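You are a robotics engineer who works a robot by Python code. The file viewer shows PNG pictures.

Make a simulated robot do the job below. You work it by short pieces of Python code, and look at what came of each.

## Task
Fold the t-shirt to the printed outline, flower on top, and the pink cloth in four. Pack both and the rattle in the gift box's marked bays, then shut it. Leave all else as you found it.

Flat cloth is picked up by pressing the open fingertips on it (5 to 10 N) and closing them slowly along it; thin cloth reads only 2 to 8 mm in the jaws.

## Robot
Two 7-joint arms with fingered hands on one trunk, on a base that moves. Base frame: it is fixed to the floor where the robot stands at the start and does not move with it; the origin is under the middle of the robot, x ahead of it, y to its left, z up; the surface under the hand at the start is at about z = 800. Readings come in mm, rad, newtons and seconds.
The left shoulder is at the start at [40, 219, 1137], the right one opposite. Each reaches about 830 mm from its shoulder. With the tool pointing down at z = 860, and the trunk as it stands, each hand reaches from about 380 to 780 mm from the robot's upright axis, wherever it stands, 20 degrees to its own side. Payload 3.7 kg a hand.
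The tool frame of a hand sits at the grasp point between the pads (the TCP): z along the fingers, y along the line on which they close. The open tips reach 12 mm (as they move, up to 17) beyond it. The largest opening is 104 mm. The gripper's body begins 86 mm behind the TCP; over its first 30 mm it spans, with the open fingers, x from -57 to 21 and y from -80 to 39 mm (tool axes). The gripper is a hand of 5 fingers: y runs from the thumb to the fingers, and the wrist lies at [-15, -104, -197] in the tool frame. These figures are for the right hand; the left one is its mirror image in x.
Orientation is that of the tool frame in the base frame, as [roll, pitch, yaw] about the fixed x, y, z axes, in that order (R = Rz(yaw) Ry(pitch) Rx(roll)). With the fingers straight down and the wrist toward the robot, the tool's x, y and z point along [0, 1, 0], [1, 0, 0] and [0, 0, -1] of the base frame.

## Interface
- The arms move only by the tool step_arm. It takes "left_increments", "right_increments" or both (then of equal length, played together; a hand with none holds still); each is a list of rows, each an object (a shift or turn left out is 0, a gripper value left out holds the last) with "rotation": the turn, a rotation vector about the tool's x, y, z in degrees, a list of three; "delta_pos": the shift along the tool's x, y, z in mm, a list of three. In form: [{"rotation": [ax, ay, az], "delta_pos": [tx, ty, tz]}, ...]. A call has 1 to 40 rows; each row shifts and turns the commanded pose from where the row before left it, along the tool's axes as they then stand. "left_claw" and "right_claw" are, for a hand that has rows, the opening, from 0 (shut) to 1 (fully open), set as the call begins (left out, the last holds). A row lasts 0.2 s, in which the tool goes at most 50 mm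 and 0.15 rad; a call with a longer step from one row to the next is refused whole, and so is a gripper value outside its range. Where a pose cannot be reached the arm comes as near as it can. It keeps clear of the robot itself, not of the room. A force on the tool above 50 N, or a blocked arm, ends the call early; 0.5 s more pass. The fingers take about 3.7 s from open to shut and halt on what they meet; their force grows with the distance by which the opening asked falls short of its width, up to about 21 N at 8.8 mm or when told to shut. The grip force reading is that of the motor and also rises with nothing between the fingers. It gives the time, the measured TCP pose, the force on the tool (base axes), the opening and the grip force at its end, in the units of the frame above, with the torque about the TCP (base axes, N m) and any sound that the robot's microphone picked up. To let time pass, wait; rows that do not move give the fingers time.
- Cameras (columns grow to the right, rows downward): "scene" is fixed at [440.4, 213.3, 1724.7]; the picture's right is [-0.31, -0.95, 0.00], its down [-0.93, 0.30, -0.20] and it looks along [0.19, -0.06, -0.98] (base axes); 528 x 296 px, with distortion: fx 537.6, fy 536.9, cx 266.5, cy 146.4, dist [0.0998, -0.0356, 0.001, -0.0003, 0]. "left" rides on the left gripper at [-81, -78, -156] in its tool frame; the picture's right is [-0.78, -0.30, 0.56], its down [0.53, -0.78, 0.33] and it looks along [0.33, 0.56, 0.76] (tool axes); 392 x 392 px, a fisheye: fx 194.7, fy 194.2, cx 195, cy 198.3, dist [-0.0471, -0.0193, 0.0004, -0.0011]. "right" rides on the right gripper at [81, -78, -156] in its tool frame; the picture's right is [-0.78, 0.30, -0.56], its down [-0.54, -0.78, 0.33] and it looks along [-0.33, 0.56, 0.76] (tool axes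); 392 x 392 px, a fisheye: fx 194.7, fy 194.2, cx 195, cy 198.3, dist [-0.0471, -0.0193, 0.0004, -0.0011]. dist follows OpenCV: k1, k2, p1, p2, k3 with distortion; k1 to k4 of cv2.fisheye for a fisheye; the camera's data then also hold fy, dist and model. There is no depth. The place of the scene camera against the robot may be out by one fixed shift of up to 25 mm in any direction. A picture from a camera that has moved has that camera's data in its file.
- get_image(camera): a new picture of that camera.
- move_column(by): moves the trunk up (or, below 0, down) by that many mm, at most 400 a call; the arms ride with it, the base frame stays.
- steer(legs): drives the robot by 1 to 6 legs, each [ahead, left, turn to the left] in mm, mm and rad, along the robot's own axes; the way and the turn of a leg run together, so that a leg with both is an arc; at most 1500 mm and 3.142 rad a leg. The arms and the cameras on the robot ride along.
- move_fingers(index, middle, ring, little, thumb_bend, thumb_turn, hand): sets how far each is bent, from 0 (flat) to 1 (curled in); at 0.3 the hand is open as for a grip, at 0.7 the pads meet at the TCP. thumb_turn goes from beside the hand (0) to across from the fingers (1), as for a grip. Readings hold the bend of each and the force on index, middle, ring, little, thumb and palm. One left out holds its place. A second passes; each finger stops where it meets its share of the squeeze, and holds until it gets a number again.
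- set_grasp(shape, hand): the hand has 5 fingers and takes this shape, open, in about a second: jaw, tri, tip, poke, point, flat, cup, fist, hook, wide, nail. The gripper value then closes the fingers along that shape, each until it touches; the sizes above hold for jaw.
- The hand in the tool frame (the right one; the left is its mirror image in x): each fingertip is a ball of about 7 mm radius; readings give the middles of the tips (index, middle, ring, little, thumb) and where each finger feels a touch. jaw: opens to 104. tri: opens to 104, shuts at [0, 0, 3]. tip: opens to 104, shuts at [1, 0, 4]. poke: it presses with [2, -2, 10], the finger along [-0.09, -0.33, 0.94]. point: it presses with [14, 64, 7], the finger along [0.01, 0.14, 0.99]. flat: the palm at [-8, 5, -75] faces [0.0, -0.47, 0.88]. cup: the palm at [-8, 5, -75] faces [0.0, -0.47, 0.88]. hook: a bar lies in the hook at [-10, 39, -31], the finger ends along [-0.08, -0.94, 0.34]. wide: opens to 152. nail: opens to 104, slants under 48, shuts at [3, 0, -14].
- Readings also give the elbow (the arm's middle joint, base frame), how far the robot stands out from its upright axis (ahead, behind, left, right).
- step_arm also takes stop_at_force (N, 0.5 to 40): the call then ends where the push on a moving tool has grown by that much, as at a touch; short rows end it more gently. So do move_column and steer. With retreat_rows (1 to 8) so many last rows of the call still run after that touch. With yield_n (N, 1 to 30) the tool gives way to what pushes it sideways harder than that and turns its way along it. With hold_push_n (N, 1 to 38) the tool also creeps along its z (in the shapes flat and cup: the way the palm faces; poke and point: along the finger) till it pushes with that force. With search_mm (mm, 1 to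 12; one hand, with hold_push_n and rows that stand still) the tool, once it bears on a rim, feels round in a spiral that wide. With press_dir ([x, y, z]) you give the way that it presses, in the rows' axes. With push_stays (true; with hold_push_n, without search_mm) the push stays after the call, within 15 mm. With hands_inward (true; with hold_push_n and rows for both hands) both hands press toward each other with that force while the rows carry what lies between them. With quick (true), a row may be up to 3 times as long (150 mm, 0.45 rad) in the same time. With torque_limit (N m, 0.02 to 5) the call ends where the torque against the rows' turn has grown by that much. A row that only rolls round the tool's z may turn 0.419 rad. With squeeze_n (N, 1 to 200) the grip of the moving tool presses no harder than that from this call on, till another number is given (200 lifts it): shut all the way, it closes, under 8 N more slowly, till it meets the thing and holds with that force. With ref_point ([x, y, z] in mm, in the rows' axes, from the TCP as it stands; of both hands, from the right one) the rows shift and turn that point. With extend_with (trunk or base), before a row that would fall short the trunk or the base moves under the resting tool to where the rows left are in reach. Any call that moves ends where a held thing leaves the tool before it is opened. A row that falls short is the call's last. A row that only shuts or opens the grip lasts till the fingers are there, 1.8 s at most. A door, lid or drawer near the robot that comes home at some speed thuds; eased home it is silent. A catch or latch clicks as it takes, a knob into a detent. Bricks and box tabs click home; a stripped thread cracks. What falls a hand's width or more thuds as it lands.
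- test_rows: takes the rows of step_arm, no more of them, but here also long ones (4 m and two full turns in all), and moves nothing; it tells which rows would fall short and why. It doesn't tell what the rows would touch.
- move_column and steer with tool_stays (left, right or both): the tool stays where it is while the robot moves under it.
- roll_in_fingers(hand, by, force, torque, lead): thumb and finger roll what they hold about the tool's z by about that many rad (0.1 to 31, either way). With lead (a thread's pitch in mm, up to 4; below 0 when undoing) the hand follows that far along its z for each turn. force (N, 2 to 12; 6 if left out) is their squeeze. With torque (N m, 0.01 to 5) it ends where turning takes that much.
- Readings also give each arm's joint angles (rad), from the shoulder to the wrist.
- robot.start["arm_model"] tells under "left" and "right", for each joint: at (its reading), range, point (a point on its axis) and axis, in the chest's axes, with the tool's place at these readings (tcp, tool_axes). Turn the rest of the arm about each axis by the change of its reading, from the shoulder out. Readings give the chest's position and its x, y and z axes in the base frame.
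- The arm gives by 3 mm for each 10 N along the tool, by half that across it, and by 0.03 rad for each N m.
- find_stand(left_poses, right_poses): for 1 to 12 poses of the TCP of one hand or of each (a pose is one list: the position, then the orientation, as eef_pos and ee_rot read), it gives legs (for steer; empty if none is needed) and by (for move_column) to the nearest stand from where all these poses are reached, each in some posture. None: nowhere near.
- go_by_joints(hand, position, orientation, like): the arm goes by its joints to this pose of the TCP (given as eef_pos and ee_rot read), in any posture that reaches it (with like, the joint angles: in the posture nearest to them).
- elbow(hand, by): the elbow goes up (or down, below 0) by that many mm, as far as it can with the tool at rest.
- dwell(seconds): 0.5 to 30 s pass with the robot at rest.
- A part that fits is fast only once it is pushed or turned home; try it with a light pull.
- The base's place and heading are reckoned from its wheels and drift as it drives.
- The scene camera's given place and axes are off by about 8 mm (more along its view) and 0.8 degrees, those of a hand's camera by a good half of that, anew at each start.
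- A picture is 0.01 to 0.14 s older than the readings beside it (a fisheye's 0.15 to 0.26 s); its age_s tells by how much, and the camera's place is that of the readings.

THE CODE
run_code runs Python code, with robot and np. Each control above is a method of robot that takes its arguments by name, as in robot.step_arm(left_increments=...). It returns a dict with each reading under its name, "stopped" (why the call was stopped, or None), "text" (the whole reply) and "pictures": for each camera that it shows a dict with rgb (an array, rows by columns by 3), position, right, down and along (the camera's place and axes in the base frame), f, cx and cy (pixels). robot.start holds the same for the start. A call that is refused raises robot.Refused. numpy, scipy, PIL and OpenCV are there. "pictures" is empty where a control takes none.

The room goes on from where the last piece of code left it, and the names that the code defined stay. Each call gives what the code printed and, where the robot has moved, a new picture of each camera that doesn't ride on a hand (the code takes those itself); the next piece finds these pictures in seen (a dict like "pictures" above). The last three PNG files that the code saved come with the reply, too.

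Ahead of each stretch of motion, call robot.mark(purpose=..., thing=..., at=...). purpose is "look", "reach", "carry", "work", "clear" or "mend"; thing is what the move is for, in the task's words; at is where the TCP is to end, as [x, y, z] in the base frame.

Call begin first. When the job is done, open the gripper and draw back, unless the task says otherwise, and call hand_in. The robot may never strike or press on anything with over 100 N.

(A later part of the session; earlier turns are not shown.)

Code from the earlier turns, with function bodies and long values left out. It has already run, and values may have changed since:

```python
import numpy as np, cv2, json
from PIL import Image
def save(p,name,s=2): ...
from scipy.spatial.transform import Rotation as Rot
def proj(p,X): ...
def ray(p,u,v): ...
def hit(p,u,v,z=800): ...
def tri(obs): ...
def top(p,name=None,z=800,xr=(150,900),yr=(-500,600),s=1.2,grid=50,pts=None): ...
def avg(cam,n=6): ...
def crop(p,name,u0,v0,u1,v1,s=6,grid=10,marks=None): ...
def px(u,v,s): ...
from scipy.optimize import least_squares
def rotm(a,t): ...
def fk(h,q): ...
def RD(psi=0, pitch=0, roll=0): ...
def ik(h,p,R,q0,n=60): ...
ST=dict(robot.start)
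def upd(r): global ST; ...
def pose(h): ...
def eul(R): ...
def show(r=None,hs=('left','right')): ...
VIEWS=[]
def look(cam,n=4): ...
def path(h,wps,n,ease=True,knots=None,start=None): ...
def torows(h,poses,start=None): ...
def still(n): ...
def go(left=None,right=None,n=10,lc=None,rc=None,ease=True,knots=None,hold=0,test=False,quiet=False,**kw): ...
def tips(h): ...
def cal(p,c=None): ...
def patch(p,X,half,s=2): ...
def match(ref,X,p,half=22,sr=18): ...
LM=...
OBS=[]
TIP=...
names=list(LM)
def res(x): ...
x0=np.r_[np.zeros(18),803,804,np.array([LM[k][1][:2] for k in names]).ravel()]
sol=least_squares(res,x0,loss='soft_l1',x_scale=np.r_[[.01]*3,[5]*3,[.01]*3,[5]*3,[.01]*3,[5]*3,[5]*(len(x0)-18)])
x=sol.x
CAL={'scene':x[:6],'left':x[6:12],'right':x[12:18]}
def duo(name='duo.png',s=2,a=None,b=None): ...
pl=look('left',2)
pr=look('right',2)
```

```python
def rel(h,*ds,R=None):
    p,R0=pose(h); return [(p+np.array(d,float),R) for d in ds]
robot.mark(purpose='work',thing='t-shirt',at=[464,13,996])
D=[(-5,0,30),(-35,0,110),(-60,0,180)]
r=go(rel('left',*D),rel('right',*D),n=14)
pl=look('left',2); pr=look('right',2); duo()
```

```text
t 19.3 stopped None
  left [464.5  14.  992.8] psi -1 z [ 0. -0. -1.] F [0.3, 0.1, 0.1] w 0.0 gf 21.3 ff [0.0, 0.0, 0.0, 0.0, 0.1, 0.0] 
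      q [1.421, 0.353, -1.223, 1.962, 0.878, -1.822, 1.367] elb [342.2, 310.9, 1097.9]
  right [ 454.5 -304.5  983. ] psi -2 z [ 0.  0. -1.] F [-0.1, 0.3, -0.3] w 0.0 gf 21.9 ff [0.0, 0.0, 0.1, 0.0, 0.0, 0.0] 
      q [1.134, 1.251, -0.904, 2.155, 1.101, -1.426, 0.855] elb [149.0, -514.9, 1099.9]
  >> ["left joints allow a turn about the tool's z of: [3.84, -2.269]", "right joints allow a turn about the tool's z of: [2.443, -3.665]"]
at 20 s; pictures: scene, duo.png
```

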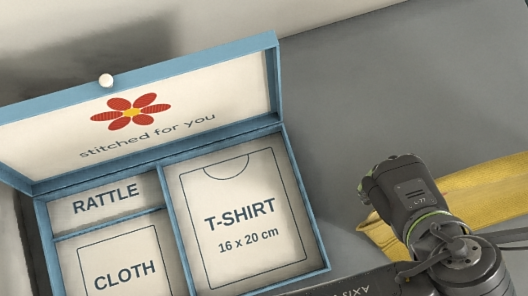

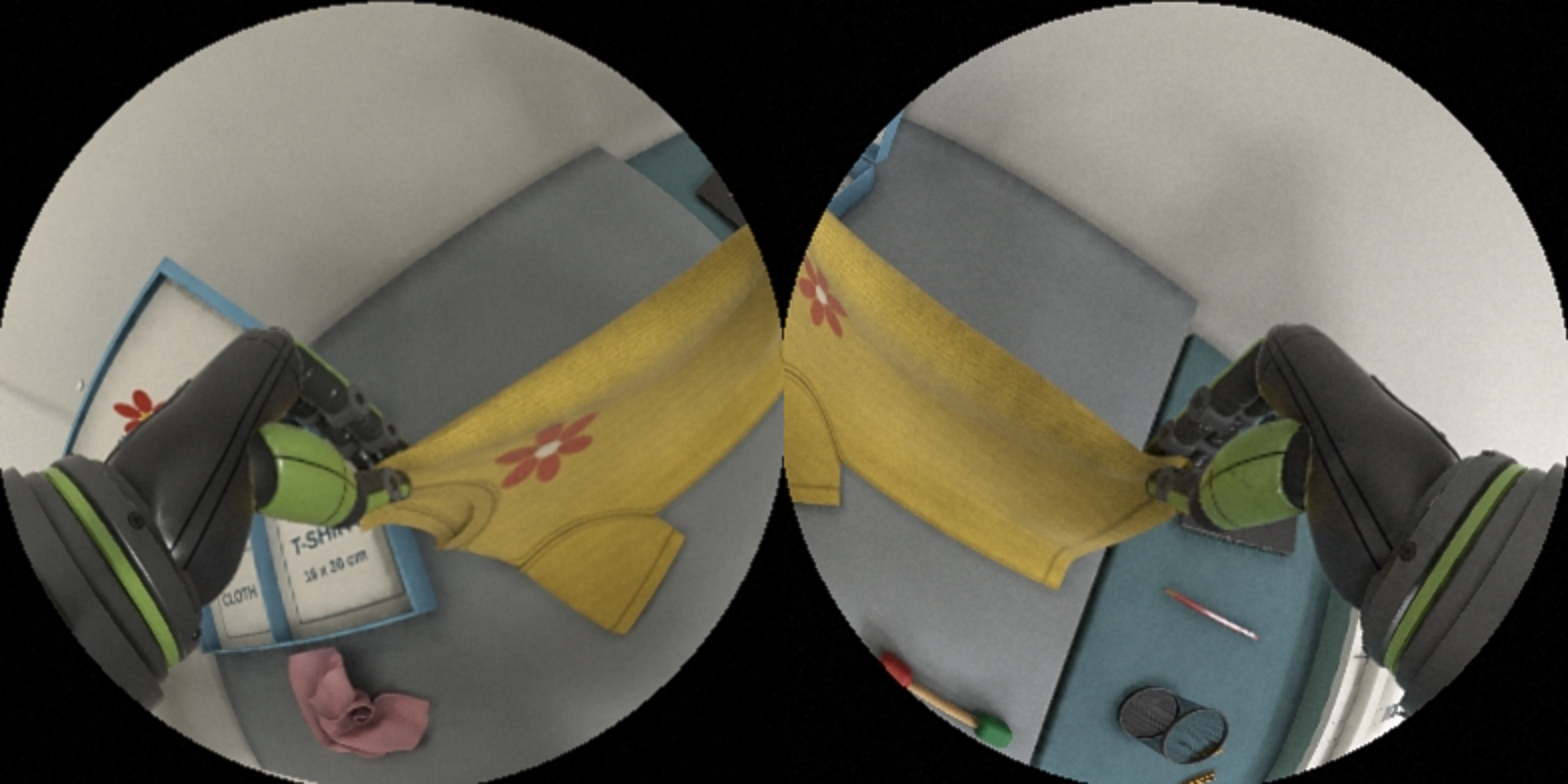

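```python
ps=look('scene'); crop(cal(ps),'a.png',330,110,528,296,s=6,marks=[pose('left')[0],[464,-100,990],[464,-100,950],[464,-40,860],[500,-40,860]])
print(pose('left')[0])
```

```text
[464.5  14.  992.8]
at 20 s; pictures: a.png
```

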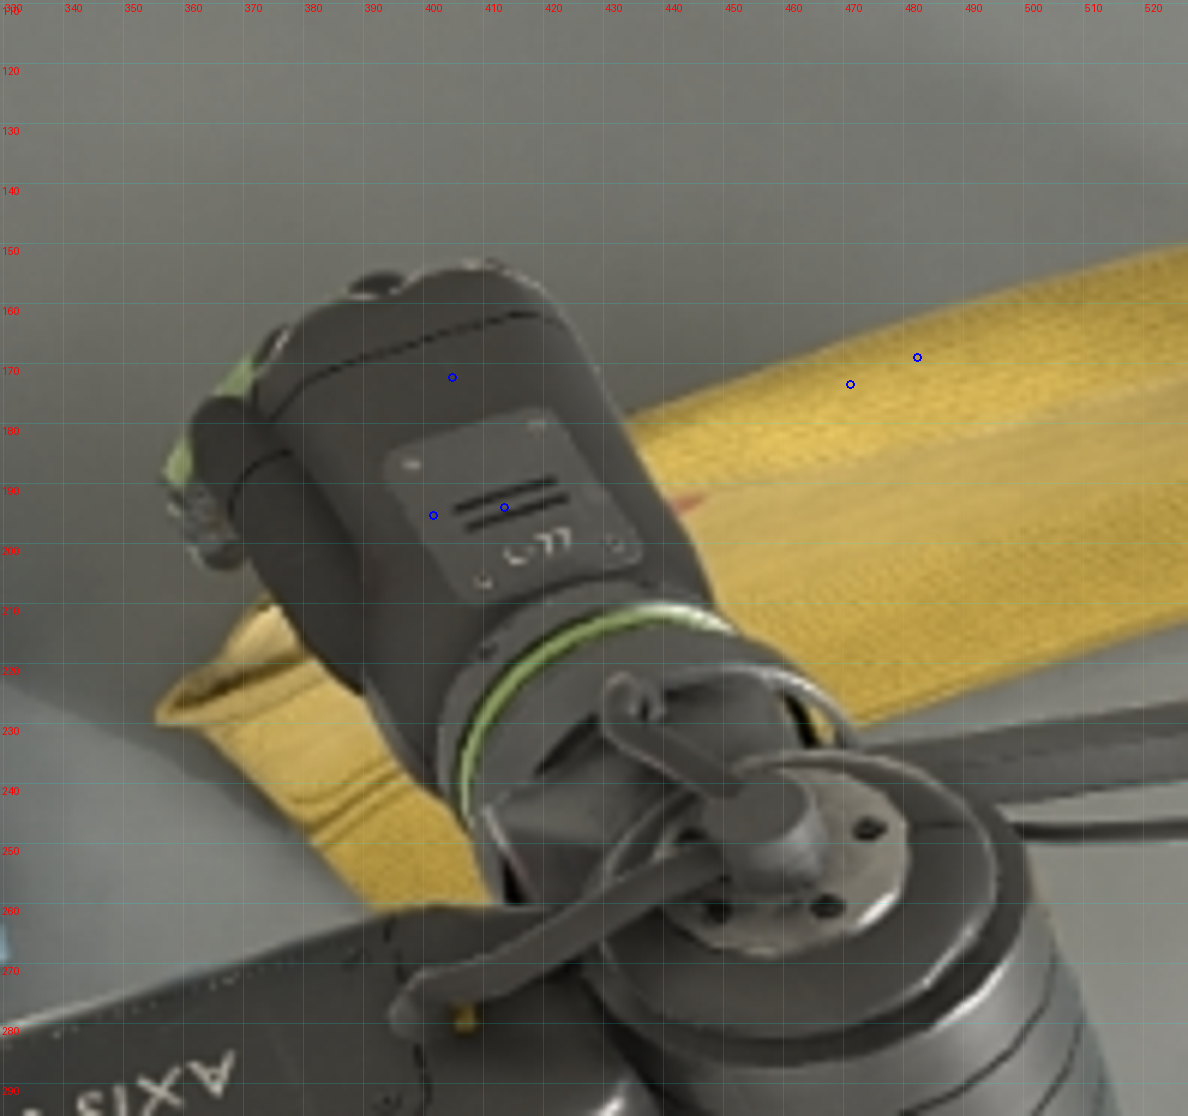

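```python
ZL,ZR=816.4,807.9   # TCP heights at which the tips press on one layer
robot.mark(purpose='work',thing='t-shirt',at=[645,14,822])
prof=[(485,138),(585,48),(628,18),(645,5)]
Lw=[((x+1,14,ZL+z),RD(0)) for x,z in prof]; Rw=[((x-3,-304.5,ZR+z),RD(0)) for x,z in prof]
r=go(Lw,Rw,n=18)
pl=look('left',2); pr=look('right',2); duo()
```

```text
t 23.7 stopped None
  left [645.4  12.6 821.9] psi -0 z [-0.  0. -1.] F [-0.2, -0.3, 1.8] w 0.0 gf 21.6 ff [0.0, 0.0, 0.0, 0.1, 0.0, 0.0] 
      q [1.232, 0.143, -1.356, 1.066, 0.667, -1.157, 1.005] elb [340.0, 245.0, 1035.9]
  right [ 642.6 -304.1  814.5] psi 0 z [ 0.  0. -1.] F [-0.3, 0.4, 0.6] w 0.0 gf 21.5 ff [0.0, 0.0, 0.1, 0.0, 0.0, 0.0] 
      q [1.049, 0.735, -1.072, 1.243, 0.873, -0.977, 0.501] elb [259.0, -418.9, 1022.0]
  >> ["left joints allow a turn about the tool's z of: [1.222, -0.873]", "right joints allow a turn about the tool's z of: [1.571, -1.047]"]
at 24 s; pictures: scene, duo.png
```

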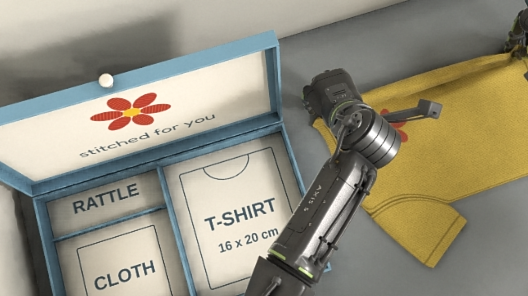

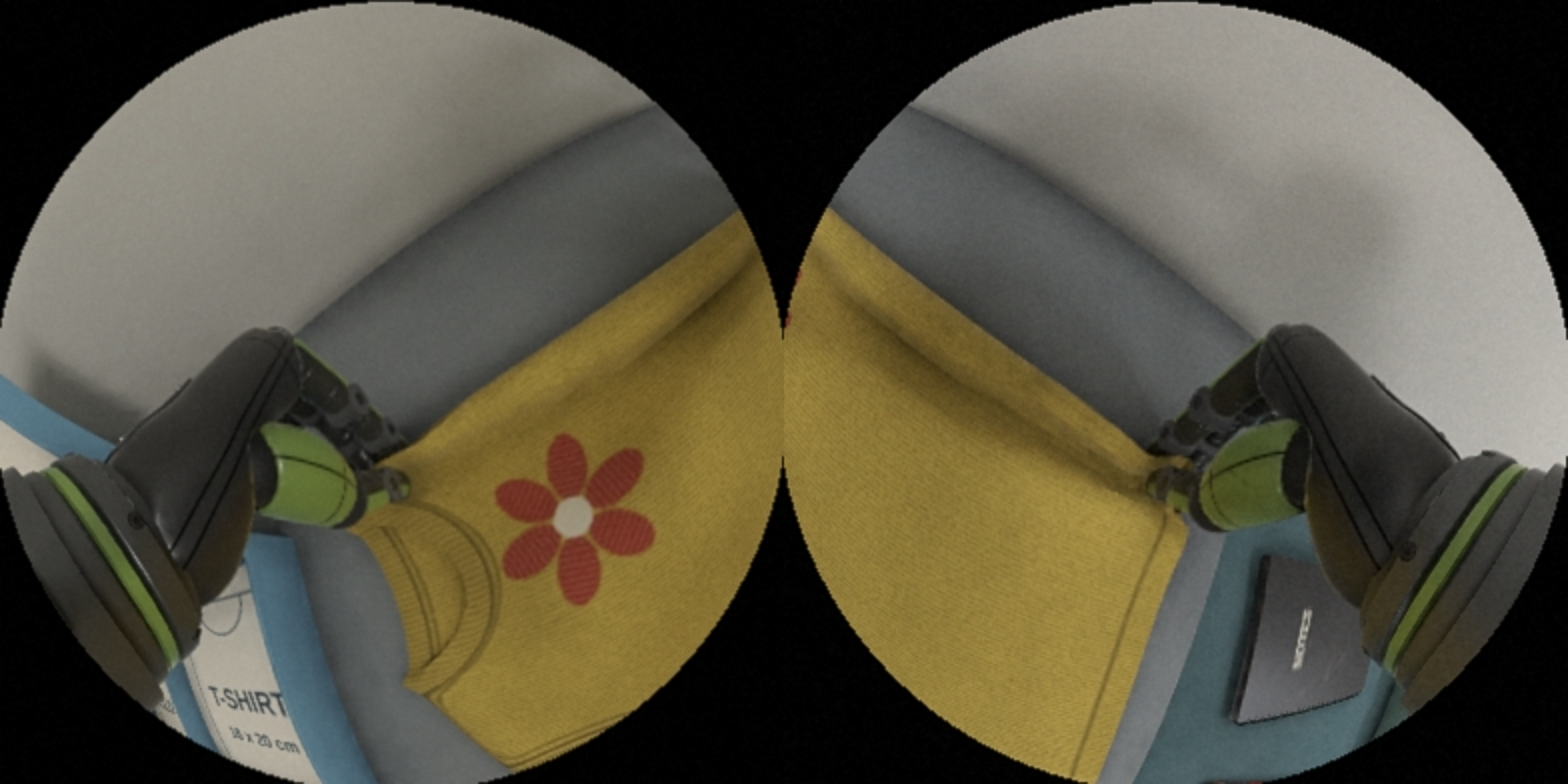

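```python
robot.mark(purpose='clear',thing='t-shirt',at=[655,14,860])
D=[(2,0,4),(10,0,7),(15,0,14)]
r=go(rel('left',*D),rel('right',*D),n=6,lc=0.46,rc=0.46,ease=False,knots=[0,1,4,6],quiet=True)
robot.mark(purpose='reach',thing='t-shirt',at=[510,14,816])
r=go([((655,14,870),RD(0)),((600,14,915),RD(0)),((515,14,910),RD(0))],[((652,-304,862),RD(0)),((598,-304,907),RD(0)),((512,-304,902),RD(0))],n=10)
pl=look('left'); pr=look('right'); ps=look('scene')
ZT=798
def tops(ps_,name,xr,yr,s=1.6,z=None,grid=50,pts=None):
    ims=[]
    for p in ps_:
        top(cal(p),'/tmp/_t.png',z=z or ZT,xr=xr,yr=yr,s=s,grid=grid,pts=pts); ims.append(np.array(Image.open('/tmp/_t.png')))
    Image.fromarray(np.hstack(ims)).save(name)
tops([pl,pr],'a.png',(300,760),(-380,120)); tops([ps],'b.png',(300,760),(-380,120),s=2); duo()
```

```text
>> ["left joints allow a turn about the tool's z of: [1.047, -0.698]", "right joints allow a turn about the tool's z of: [1.396, -0.873]"]
t 27.9 stopped None
  left [515.1  15.1 909.9] psi -0 z [-0.  0. -1.] F [0.3, 0.1, 0.5] w 47.6 gf 0.0 ff [0.0, 0.0, 0.1, 0.0, 0.1, 0.1] 
      q [1.299, 0.356, -1.333, 1.785, 0.716, -1.602, 1.302] elb [334.0, 311.0, 1058.9]
  right [ 512.1 -303.1  901.6] psi 0 z [-0. -0. -1.] F [0.3, 0.6, -0.1] w 47.3 gf 0.0 ff [0.0, 0.0, 0.0, 0.1, 0.1, 0.0] 
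      q [1.026, 1.119, -1.012, 1.934, 0.929, -1.232, 0.784] elb [177.2, -497.0, 1064.9]
  >> ["left joints allow a turn about the tool's z of: [2.793, -2.269]", "right joints allow a turn about the tool's z of: [2.443, -3.316]"]
at 28 s; pictures: scene, _t.png, b.png, duo.png
```

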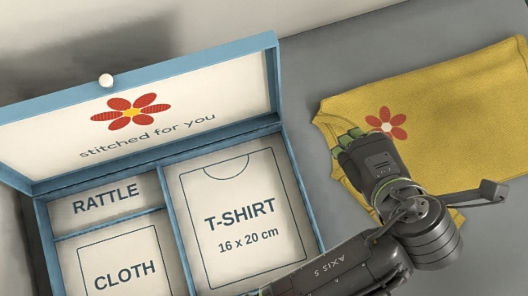

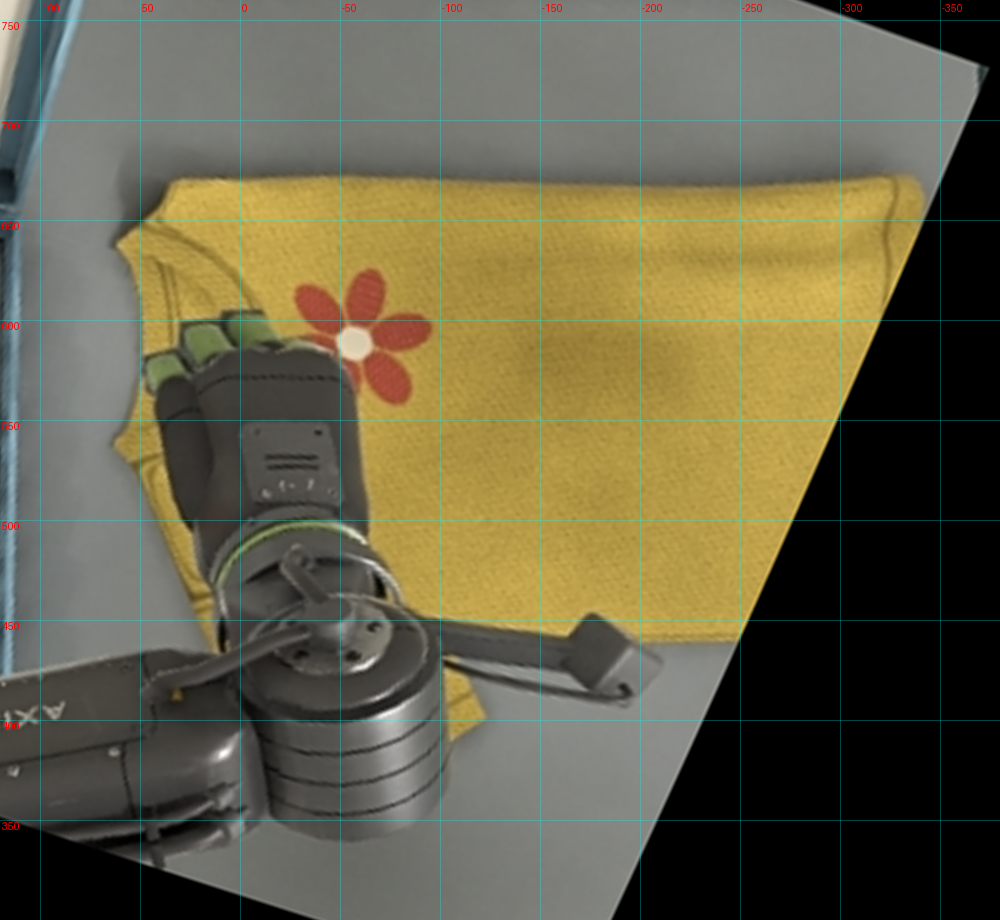

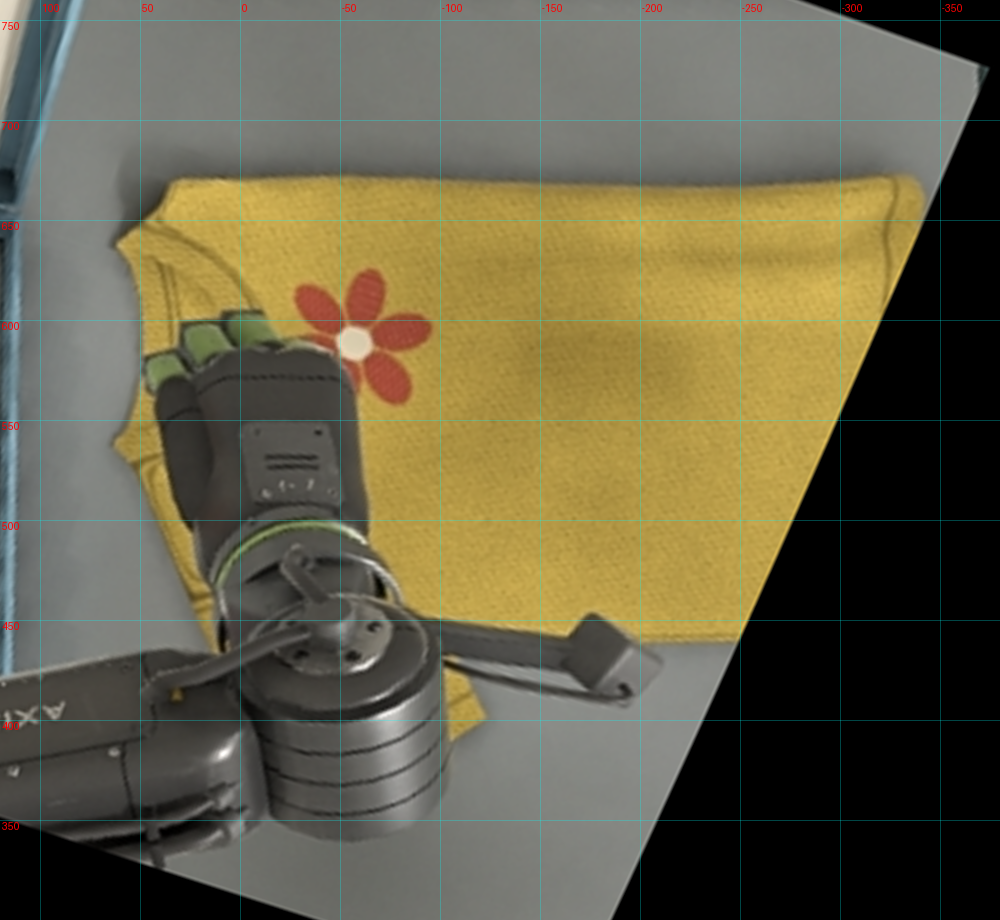

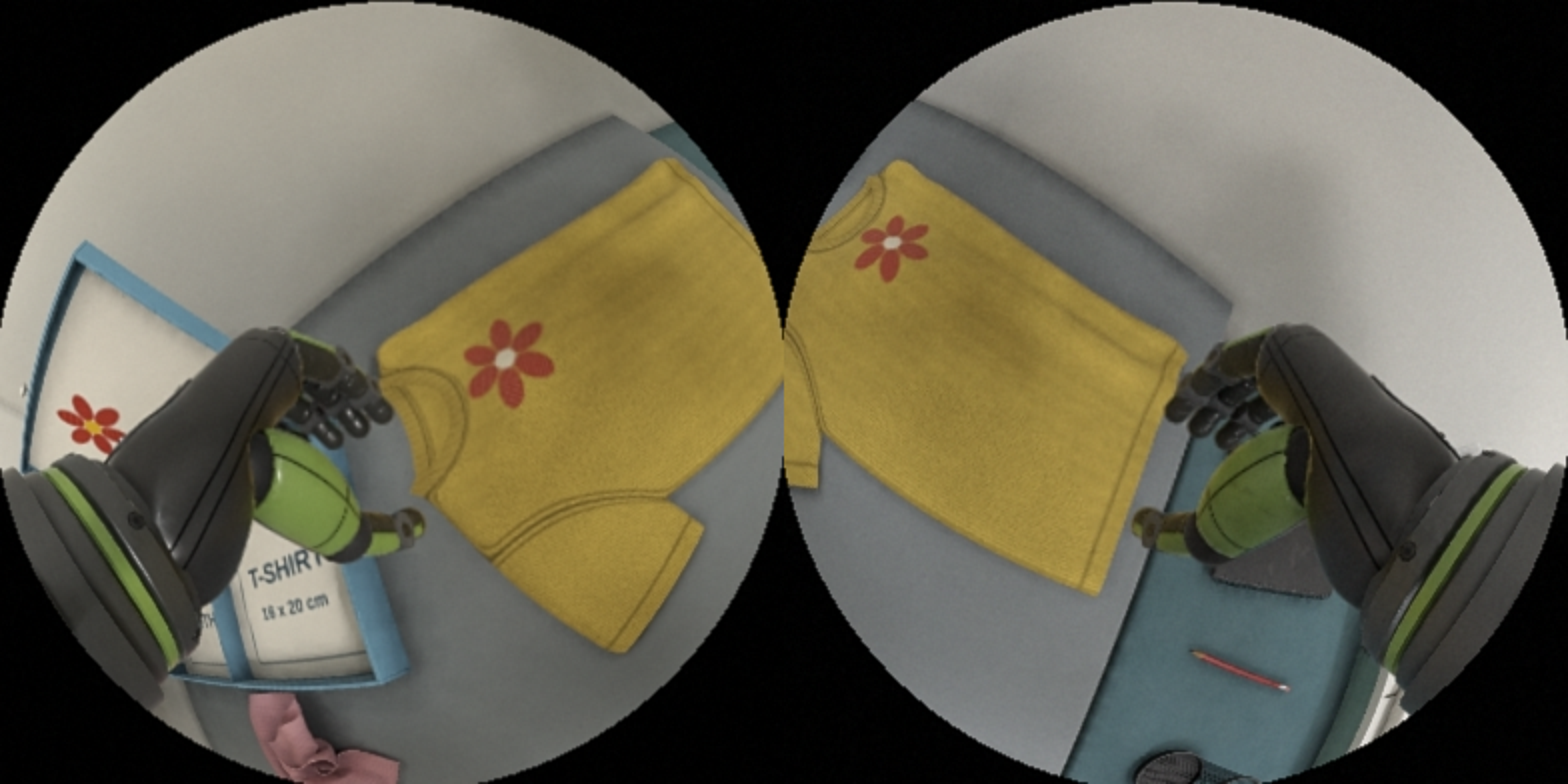

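```python
def tops(ps_,name,xr,yr,s=1.6,z=None,grid=50,pts=None):
    ims=[]
    for p in ps_:
        top(cal(p),'/tmp/_t.bmp',z=z or ZT,xr=xr,yr=yr,s=s,grid=grid,pts=pts); ims.append(np.array(Image.open('/tmp/_t.bmp')))
    Image.fromarray(np.hstack(ims)).save(name)
tops([pl,pr],'a.png',(300,760),(-380,120),z=800)
```

```text
at 28 s; pictures: a.png
```

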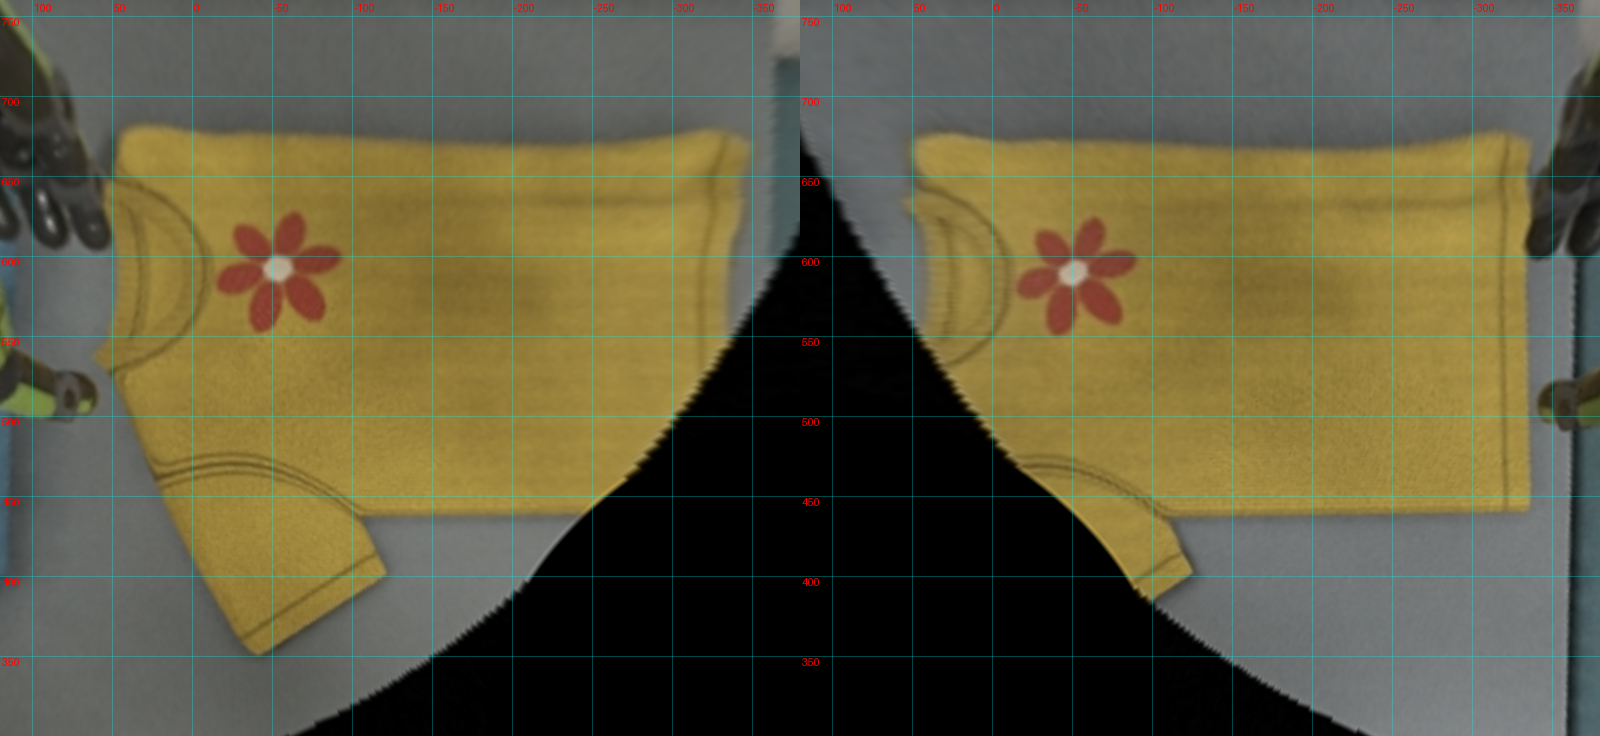

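```python
def press(L=None,R=None,n=6,f=7):
    return go([] if L else None,[] if R else None,n=n,hold_push_n=f,quiet=True)
robot.mark(purpose='reach',thing='t-shirt',at=[508,8,816])
r=go([((508,8,822),RD(0))],[((510,-308,813),RD(0))],n=6,quiet=True)
r=go([],[],n=4,hold_push_n=7)
robot.mark(purpose='work',thing='t-shirt',at=[534,8,816])
r=go(rel('left',(26,0,0)),rel('right',(26,0,0)),n=9,ease=False,hold=2,lc=0,rc=0,hold_push_n=7)
pl=look('left',2); pr=look('right',2); duo(); tops([pl,pr],'a.png',(300,760),(-380,120),z=800)
```

```text
>> ["left joints allow a turn about the tool's z of: [2.793, -2.094]", "right joints allow a turn about the tool's z of: [2.443, -3.316]"]
t 30.8 stopped None
  left [508.3   7.9 815.6] psi 0 z [ 0.01 -0.   -1.  ] F [-0.1, 0.3, 7.1] w 47.9 gf 0.0 ff [0.0, 0.0, 0.0, 0.0, 0.0, 0.0] 
      q [1.14, 0.337, -1.45, 1.716, 0.525, -1.461, 1.379] elb [319.2, 304.9, 1012.3]
  right [ 510.1 -308.3  807.3] psi 0 z [ 0.    0.01 -1.  ] F [-1.0, 0.1, 7.6] w 48.3 gf 0.2 ff [0.0, 0.1, 0.0, 0.1, 0.1, 0.0] 
      q [0.862, 1.096, -1.108, 1.84, 0.761, -0.998, 0.845] elb [168.0, -493.0, 1039.2]
  >> ["left joints allow a turn about the tool's z of: [2.618, -2.094]", "right joints allow a turn about the tool's z of: [2.443, -3.142]"]
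t 33.5 stopped None
  left [533.4   7.6 815.8] psi 0 z [ 0.  0. -1.] F [-0.4, 0.2, 6.7] w 0.0 gf 21.1 ff [0.1, 0.0, 0.0, 0.0, 0.1, 0.0] 
      q [1.155, 0.311, -1.431, 1.613, 0.552, -1.407, 1.318] elb [323.0, 297.1, 1014.8]
  right [ 535.9 -307.7  806.2] psi 0 z [ 0.    0.01 -1.  ] F [-0.9, 0.4, 5.4] w 0.7 gf 20.3 ff [0.0, 0.0, 0.0, 0.0, 0.0, 0.0] 
      q [0.897, 1.028, -1.105, 1.735, 0.787, -0.998, 0.784] elb [186.2, -482.0, 1032.0]
  >> ["left joints allow a turn about the tool's z of: [2.269, -1.745]", "right joints allow a turn about the tool's z of: [2.793, -2.269]"]
at 34 s; pictures: scene, duo.png, a.png
```

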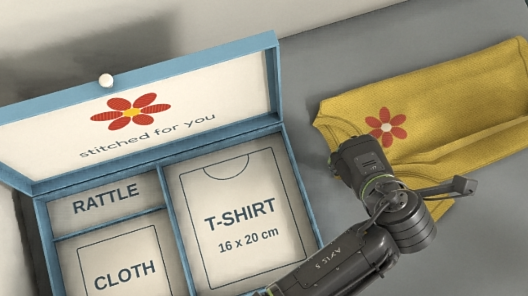

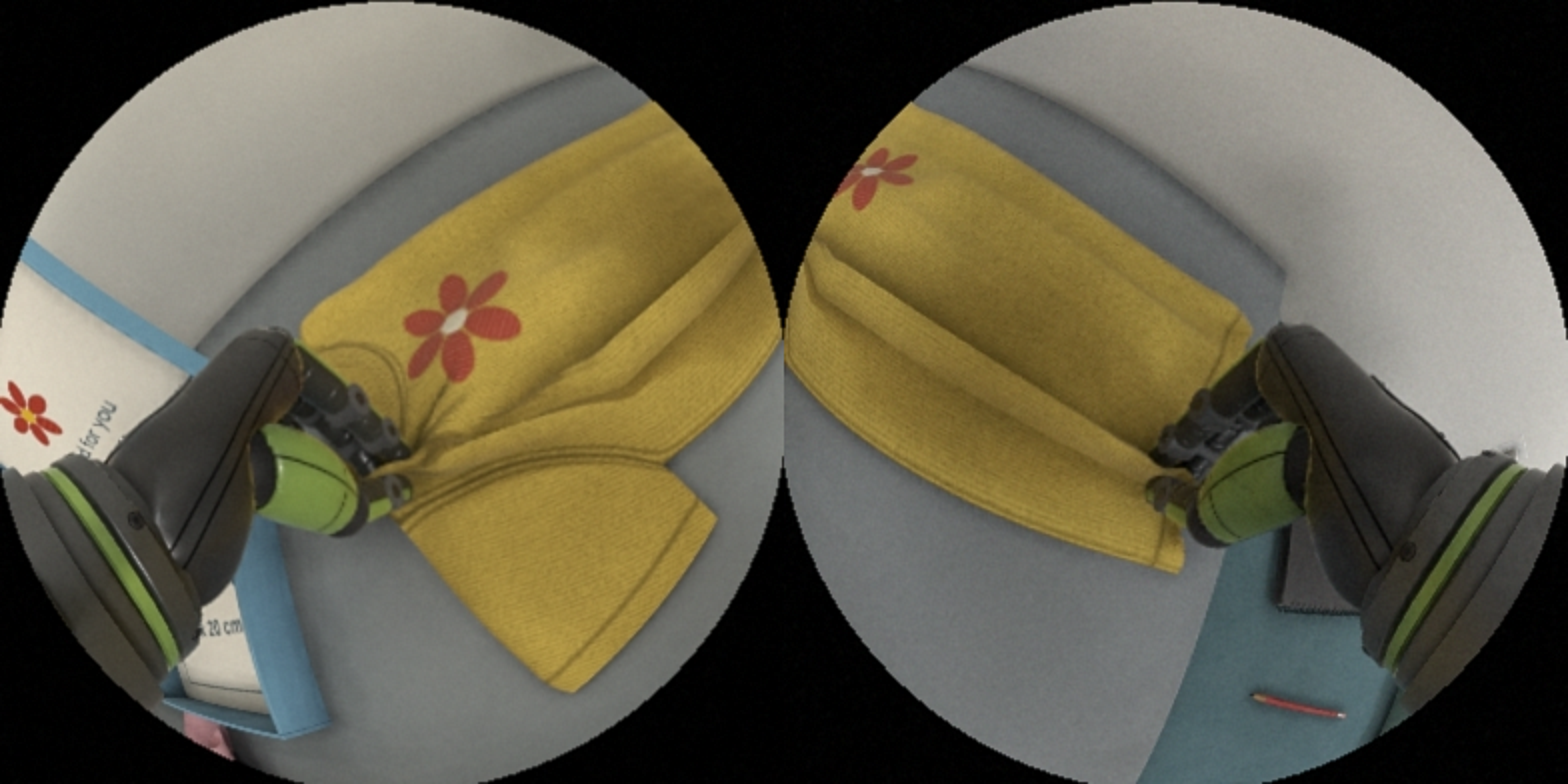

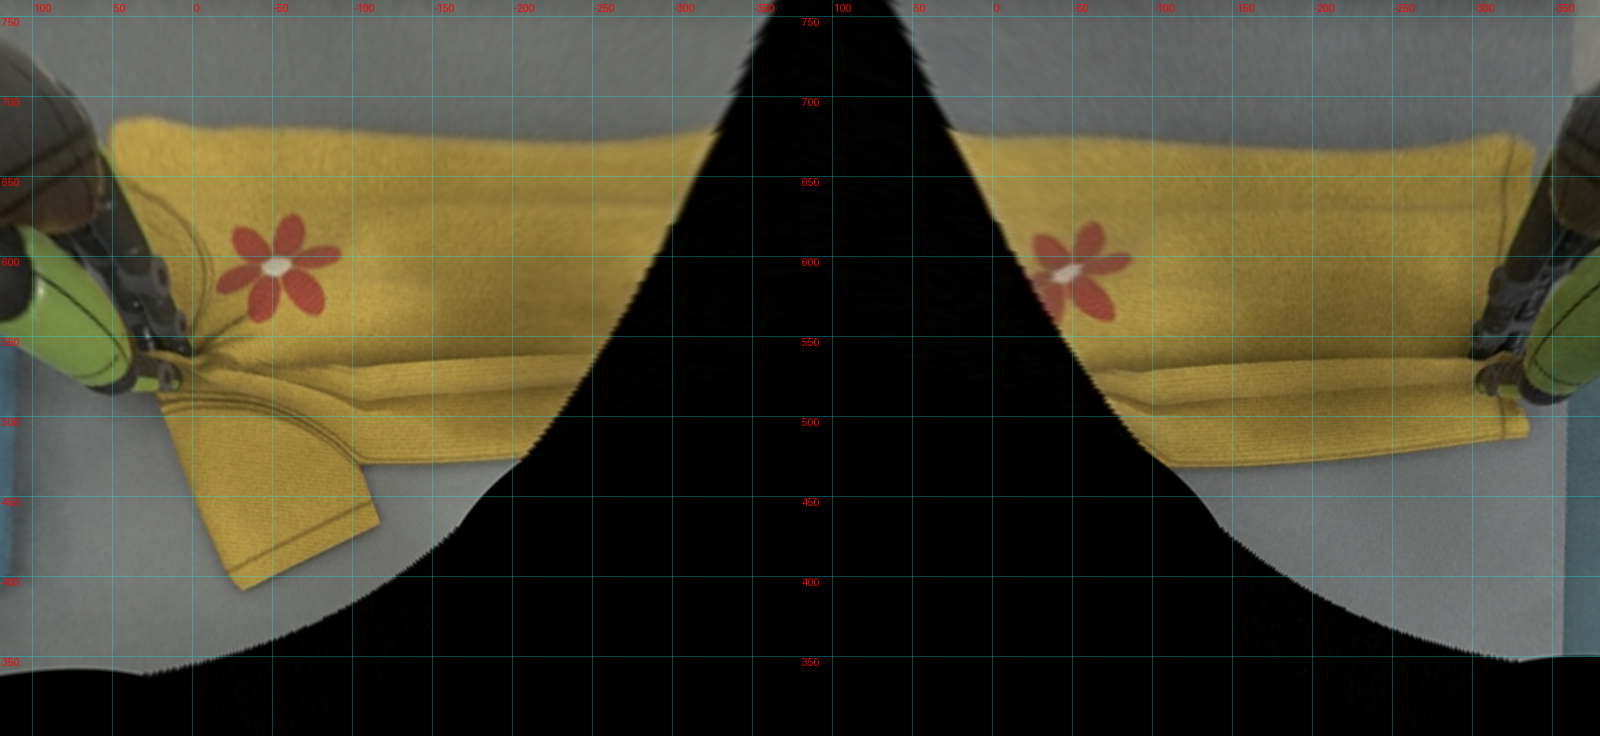

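```python
ZL,ZR=817,808
robot.mark(purpose='work',thing='t-shirt',at=[655,8,970])
prof=[(548,28),(590,82),(636,130),(655,153)]
Lw=[((x,8,ZL+z),RD(0)) for x,z in prof]; Rw=[((x+1,-308,ZR+z),RD(0)) for x,z in prof]
r=go(Lw,Rw,n=15)
pl=look('left',2); pr=look('right',2); duo()
```

```text
t 37.3 stopped None
  left [656.6   8.  966.5] psi 0 z [-0. -0. -1.] F [0.2, 0.0, 0.2] w 0.0 gf 20.9 ff [0.0, 0.0, 0.0, 0.0, 0.0, 0.1] 
      q [1.461, 0.12, -1.248, 1.07, 0.819, -1.375, 0.902] elb [356.2, 239.1, 1109.0]
  right [ 656.1 -308.5  957.9] psi 0 z [-0.   -0.01 -1.  ] F [0.0, 0.6, -0.2] w 0.0 gf 20.9 ff [0.0, 0.1, 0.0, 0.1, 0.1, 0.1] 
      q [1.304, 0.73, -1.012, 1.248, 0.988, -1.262, 0.417] elb [282.1, -418.1, 1082.0]
  >> ["left joints allow a turn about the tool's z of: [1.222, -0.873]", "right joints allow a turn about the tool's z of: [1.571, -1.047]"]
at 38 s; pictures: scene, duo.png
```

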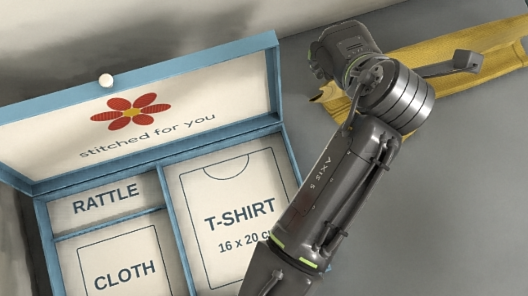

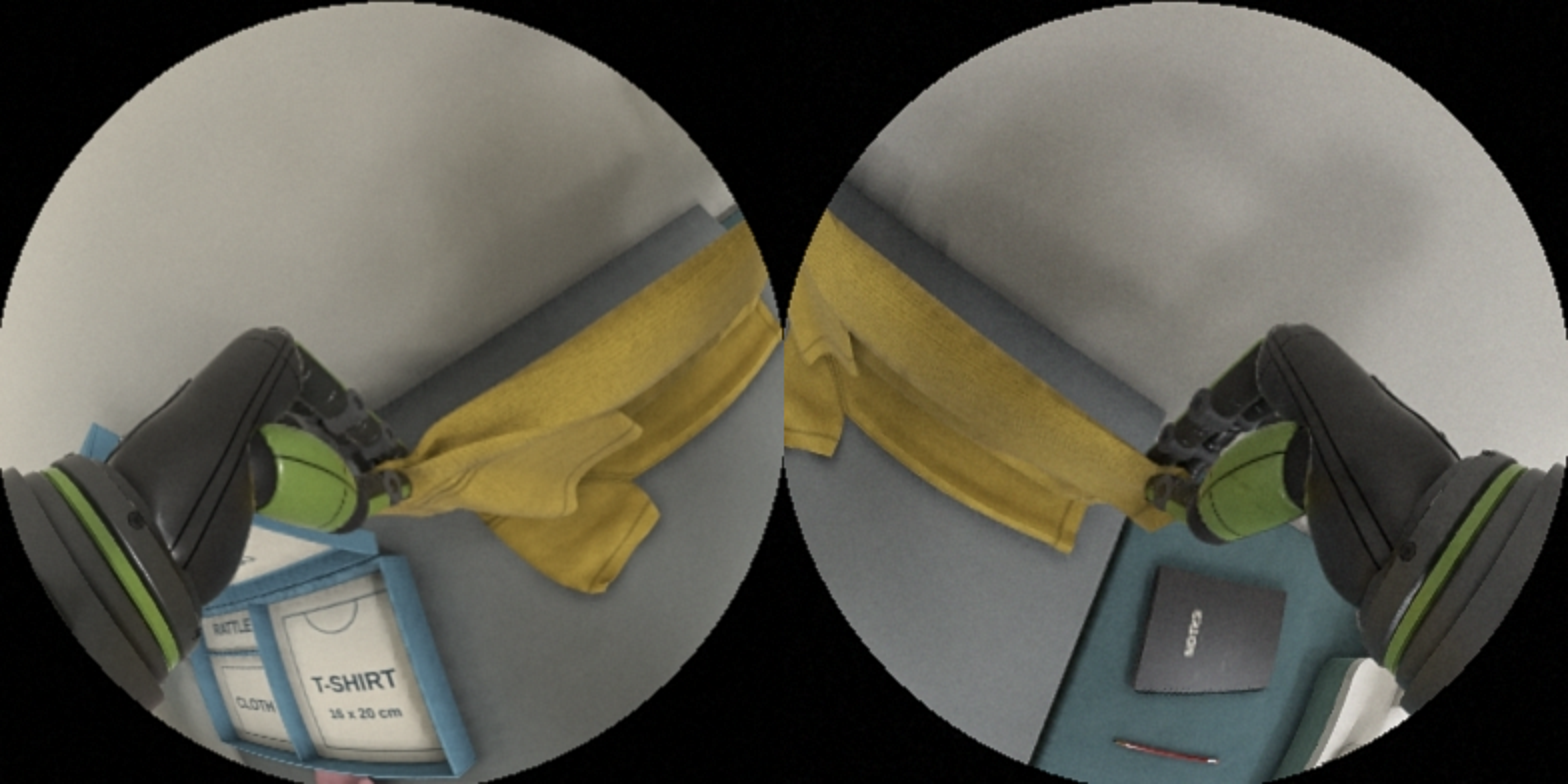

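```python
pl=look('left',6); pr=look('right',6)
crop(pl,'a.png',180,170,392,320,s=6); crop(pr,'b.png',0,110,212,300,s=6)
tops([pl,pr],'c.png',(450,760),(-380,120),z=800)
```

```text
at 38 s; pictures: a.png, b.png, c.png
```

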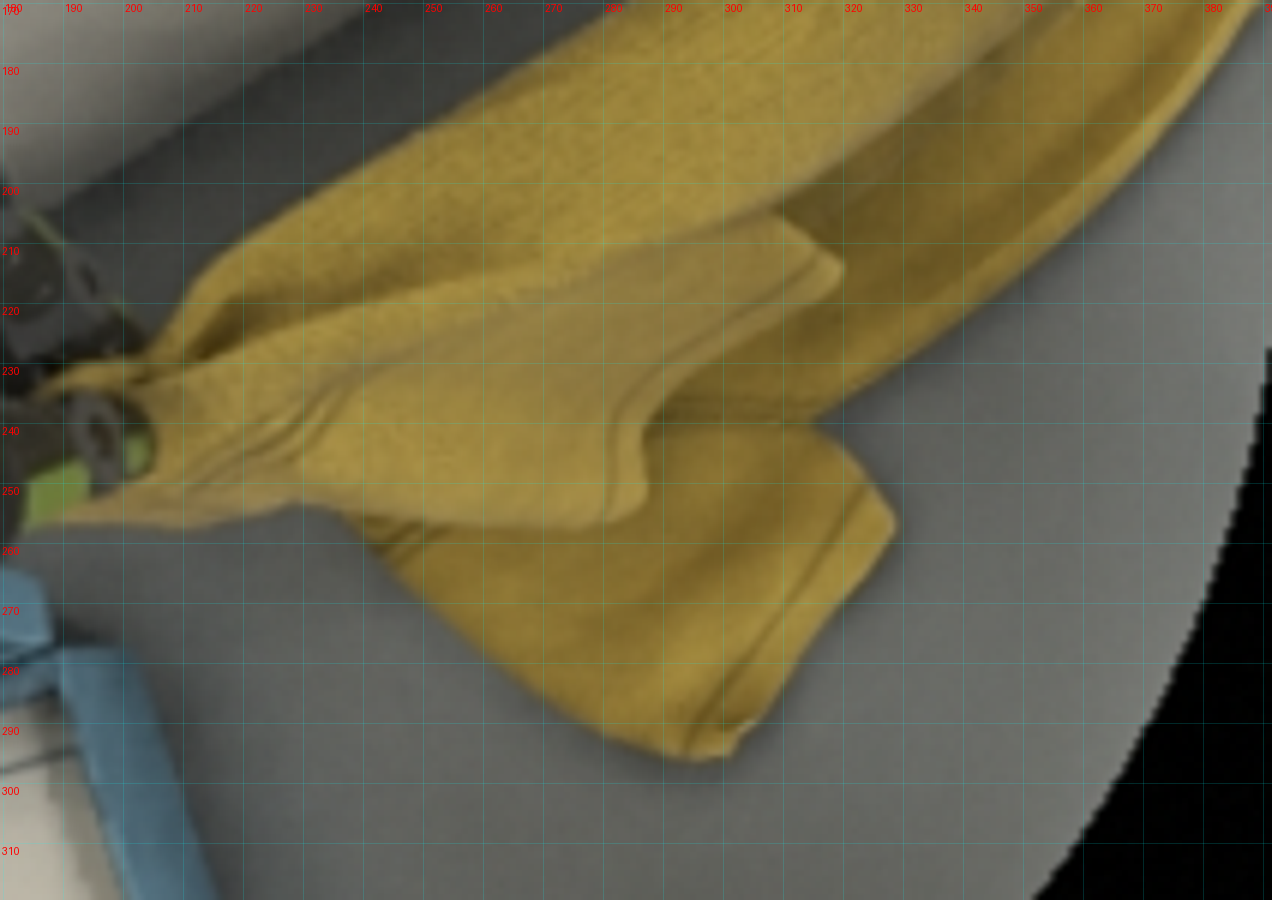

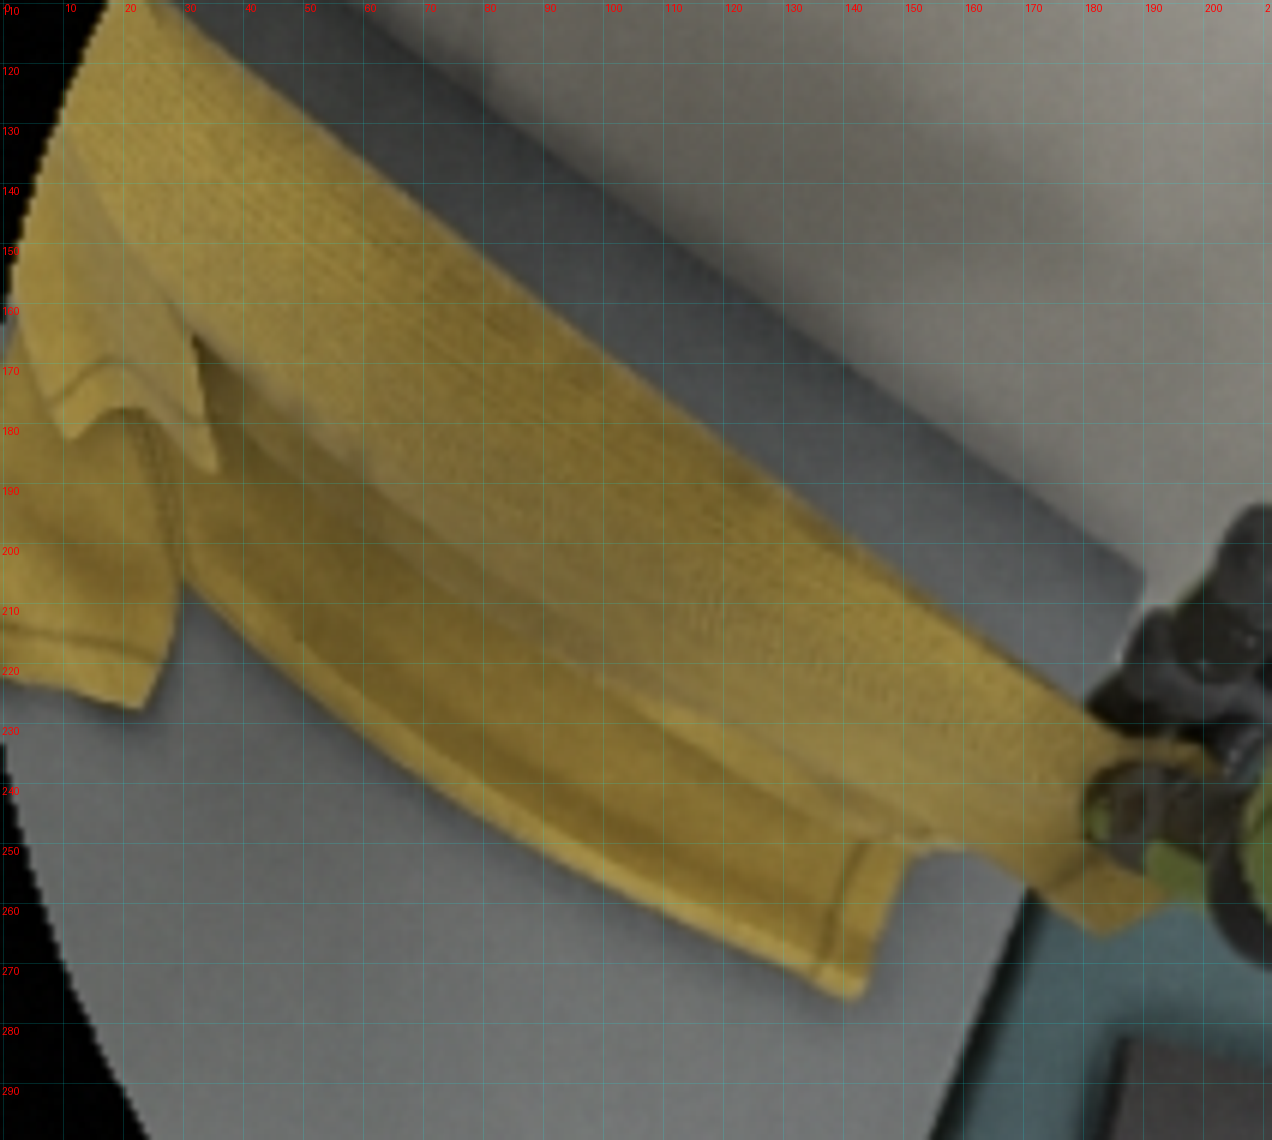

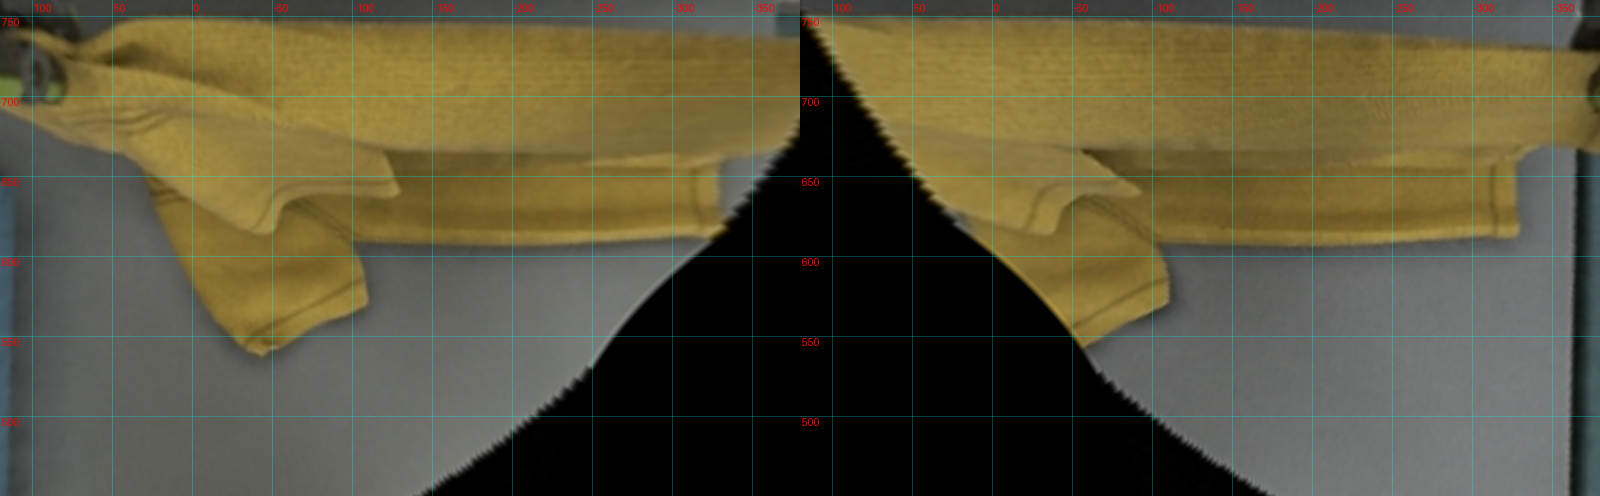

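```python
for a,b in [((286,255),(10,182)),((320,214),(36,188)),((329,257),(22.5,227.5)),((303,205),(32,165)),((315,239),(29,205))]:
    X,e=tri([(cal(pl),*a),(cal(pr),*b)]); print(X.round(0),e)
```

```text
[610. -49. 825.] [array([-0. , -0.1]), array([-0. ,  0.1])]
[ 629. -119.  859.] [array([0.1, 0.3]), array([ 0.1, -0.2])]
[ 571. -109.  801.] [array([-0., -0.]), array([-0.,  0.])]
[ 645. -101.  884.] [array([0.7, 1.2]), array([ 0.7, -1.1])]
[ 609. -101.  803.] [array([0.1, 0.2]), array([ 0.1, -0.2])]
at 38 s; pictures: none, as the robot has not moved
```

```python
robot.mark(purpose='work',thing='t-shirt',at=[534,8,822])
prof=[(668,142),(666,124),(636,100),(598,60),(574,35),(552,15),(533,5)]
Lw=[((x,8,ZL+z),RD(0)) for x,z in prof]; Rw=[((x+1,-309,ZR+z),RD(0)) for x,z in prof]
r=go(Lw,Rw,n=18)
pl=look('left',3); pr=look('right',3); duo(); tops([pl,pr],'a.png',(400,760),(-380,120),z=803)
```

```text
t 41.9 stopped None
  left [532.4   8.6 821.7] psi -0 z [-0.  0. -1.] F [0.2, -0.2, 0.5] w 0.0 gf 20.9 ff [0.0, 0.0, 0.0, 0.1, 0.0, 0.0] 
      q [1.157, 0.319, -1.417, 1.63, 0.562, -1.422, 1.306] elb [323.0, 300.2, 1017.1]
  right [ 533.8 -308.5  813.7] psi 0 z [-0. -0. -1.] F [0.4, 0.7, 0.8] w 0.0 gf 20.5 ff [0.0, 0.0, 0.1, 0.1, 0.0, 0.1] 
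      q [0.88, 1.035, -1.065, 1.763, 0.784, -1.03, 0.778] elb [182.0, -483.2, 1032.0]
  >> ["left joints allow a turn about the tool's z of: [2.443, -1.92]", "right joints allow a turn about the tool's z of: [2.967, -2.443]"]
at 42 s; pictures: scene, duo.png, a.png
```

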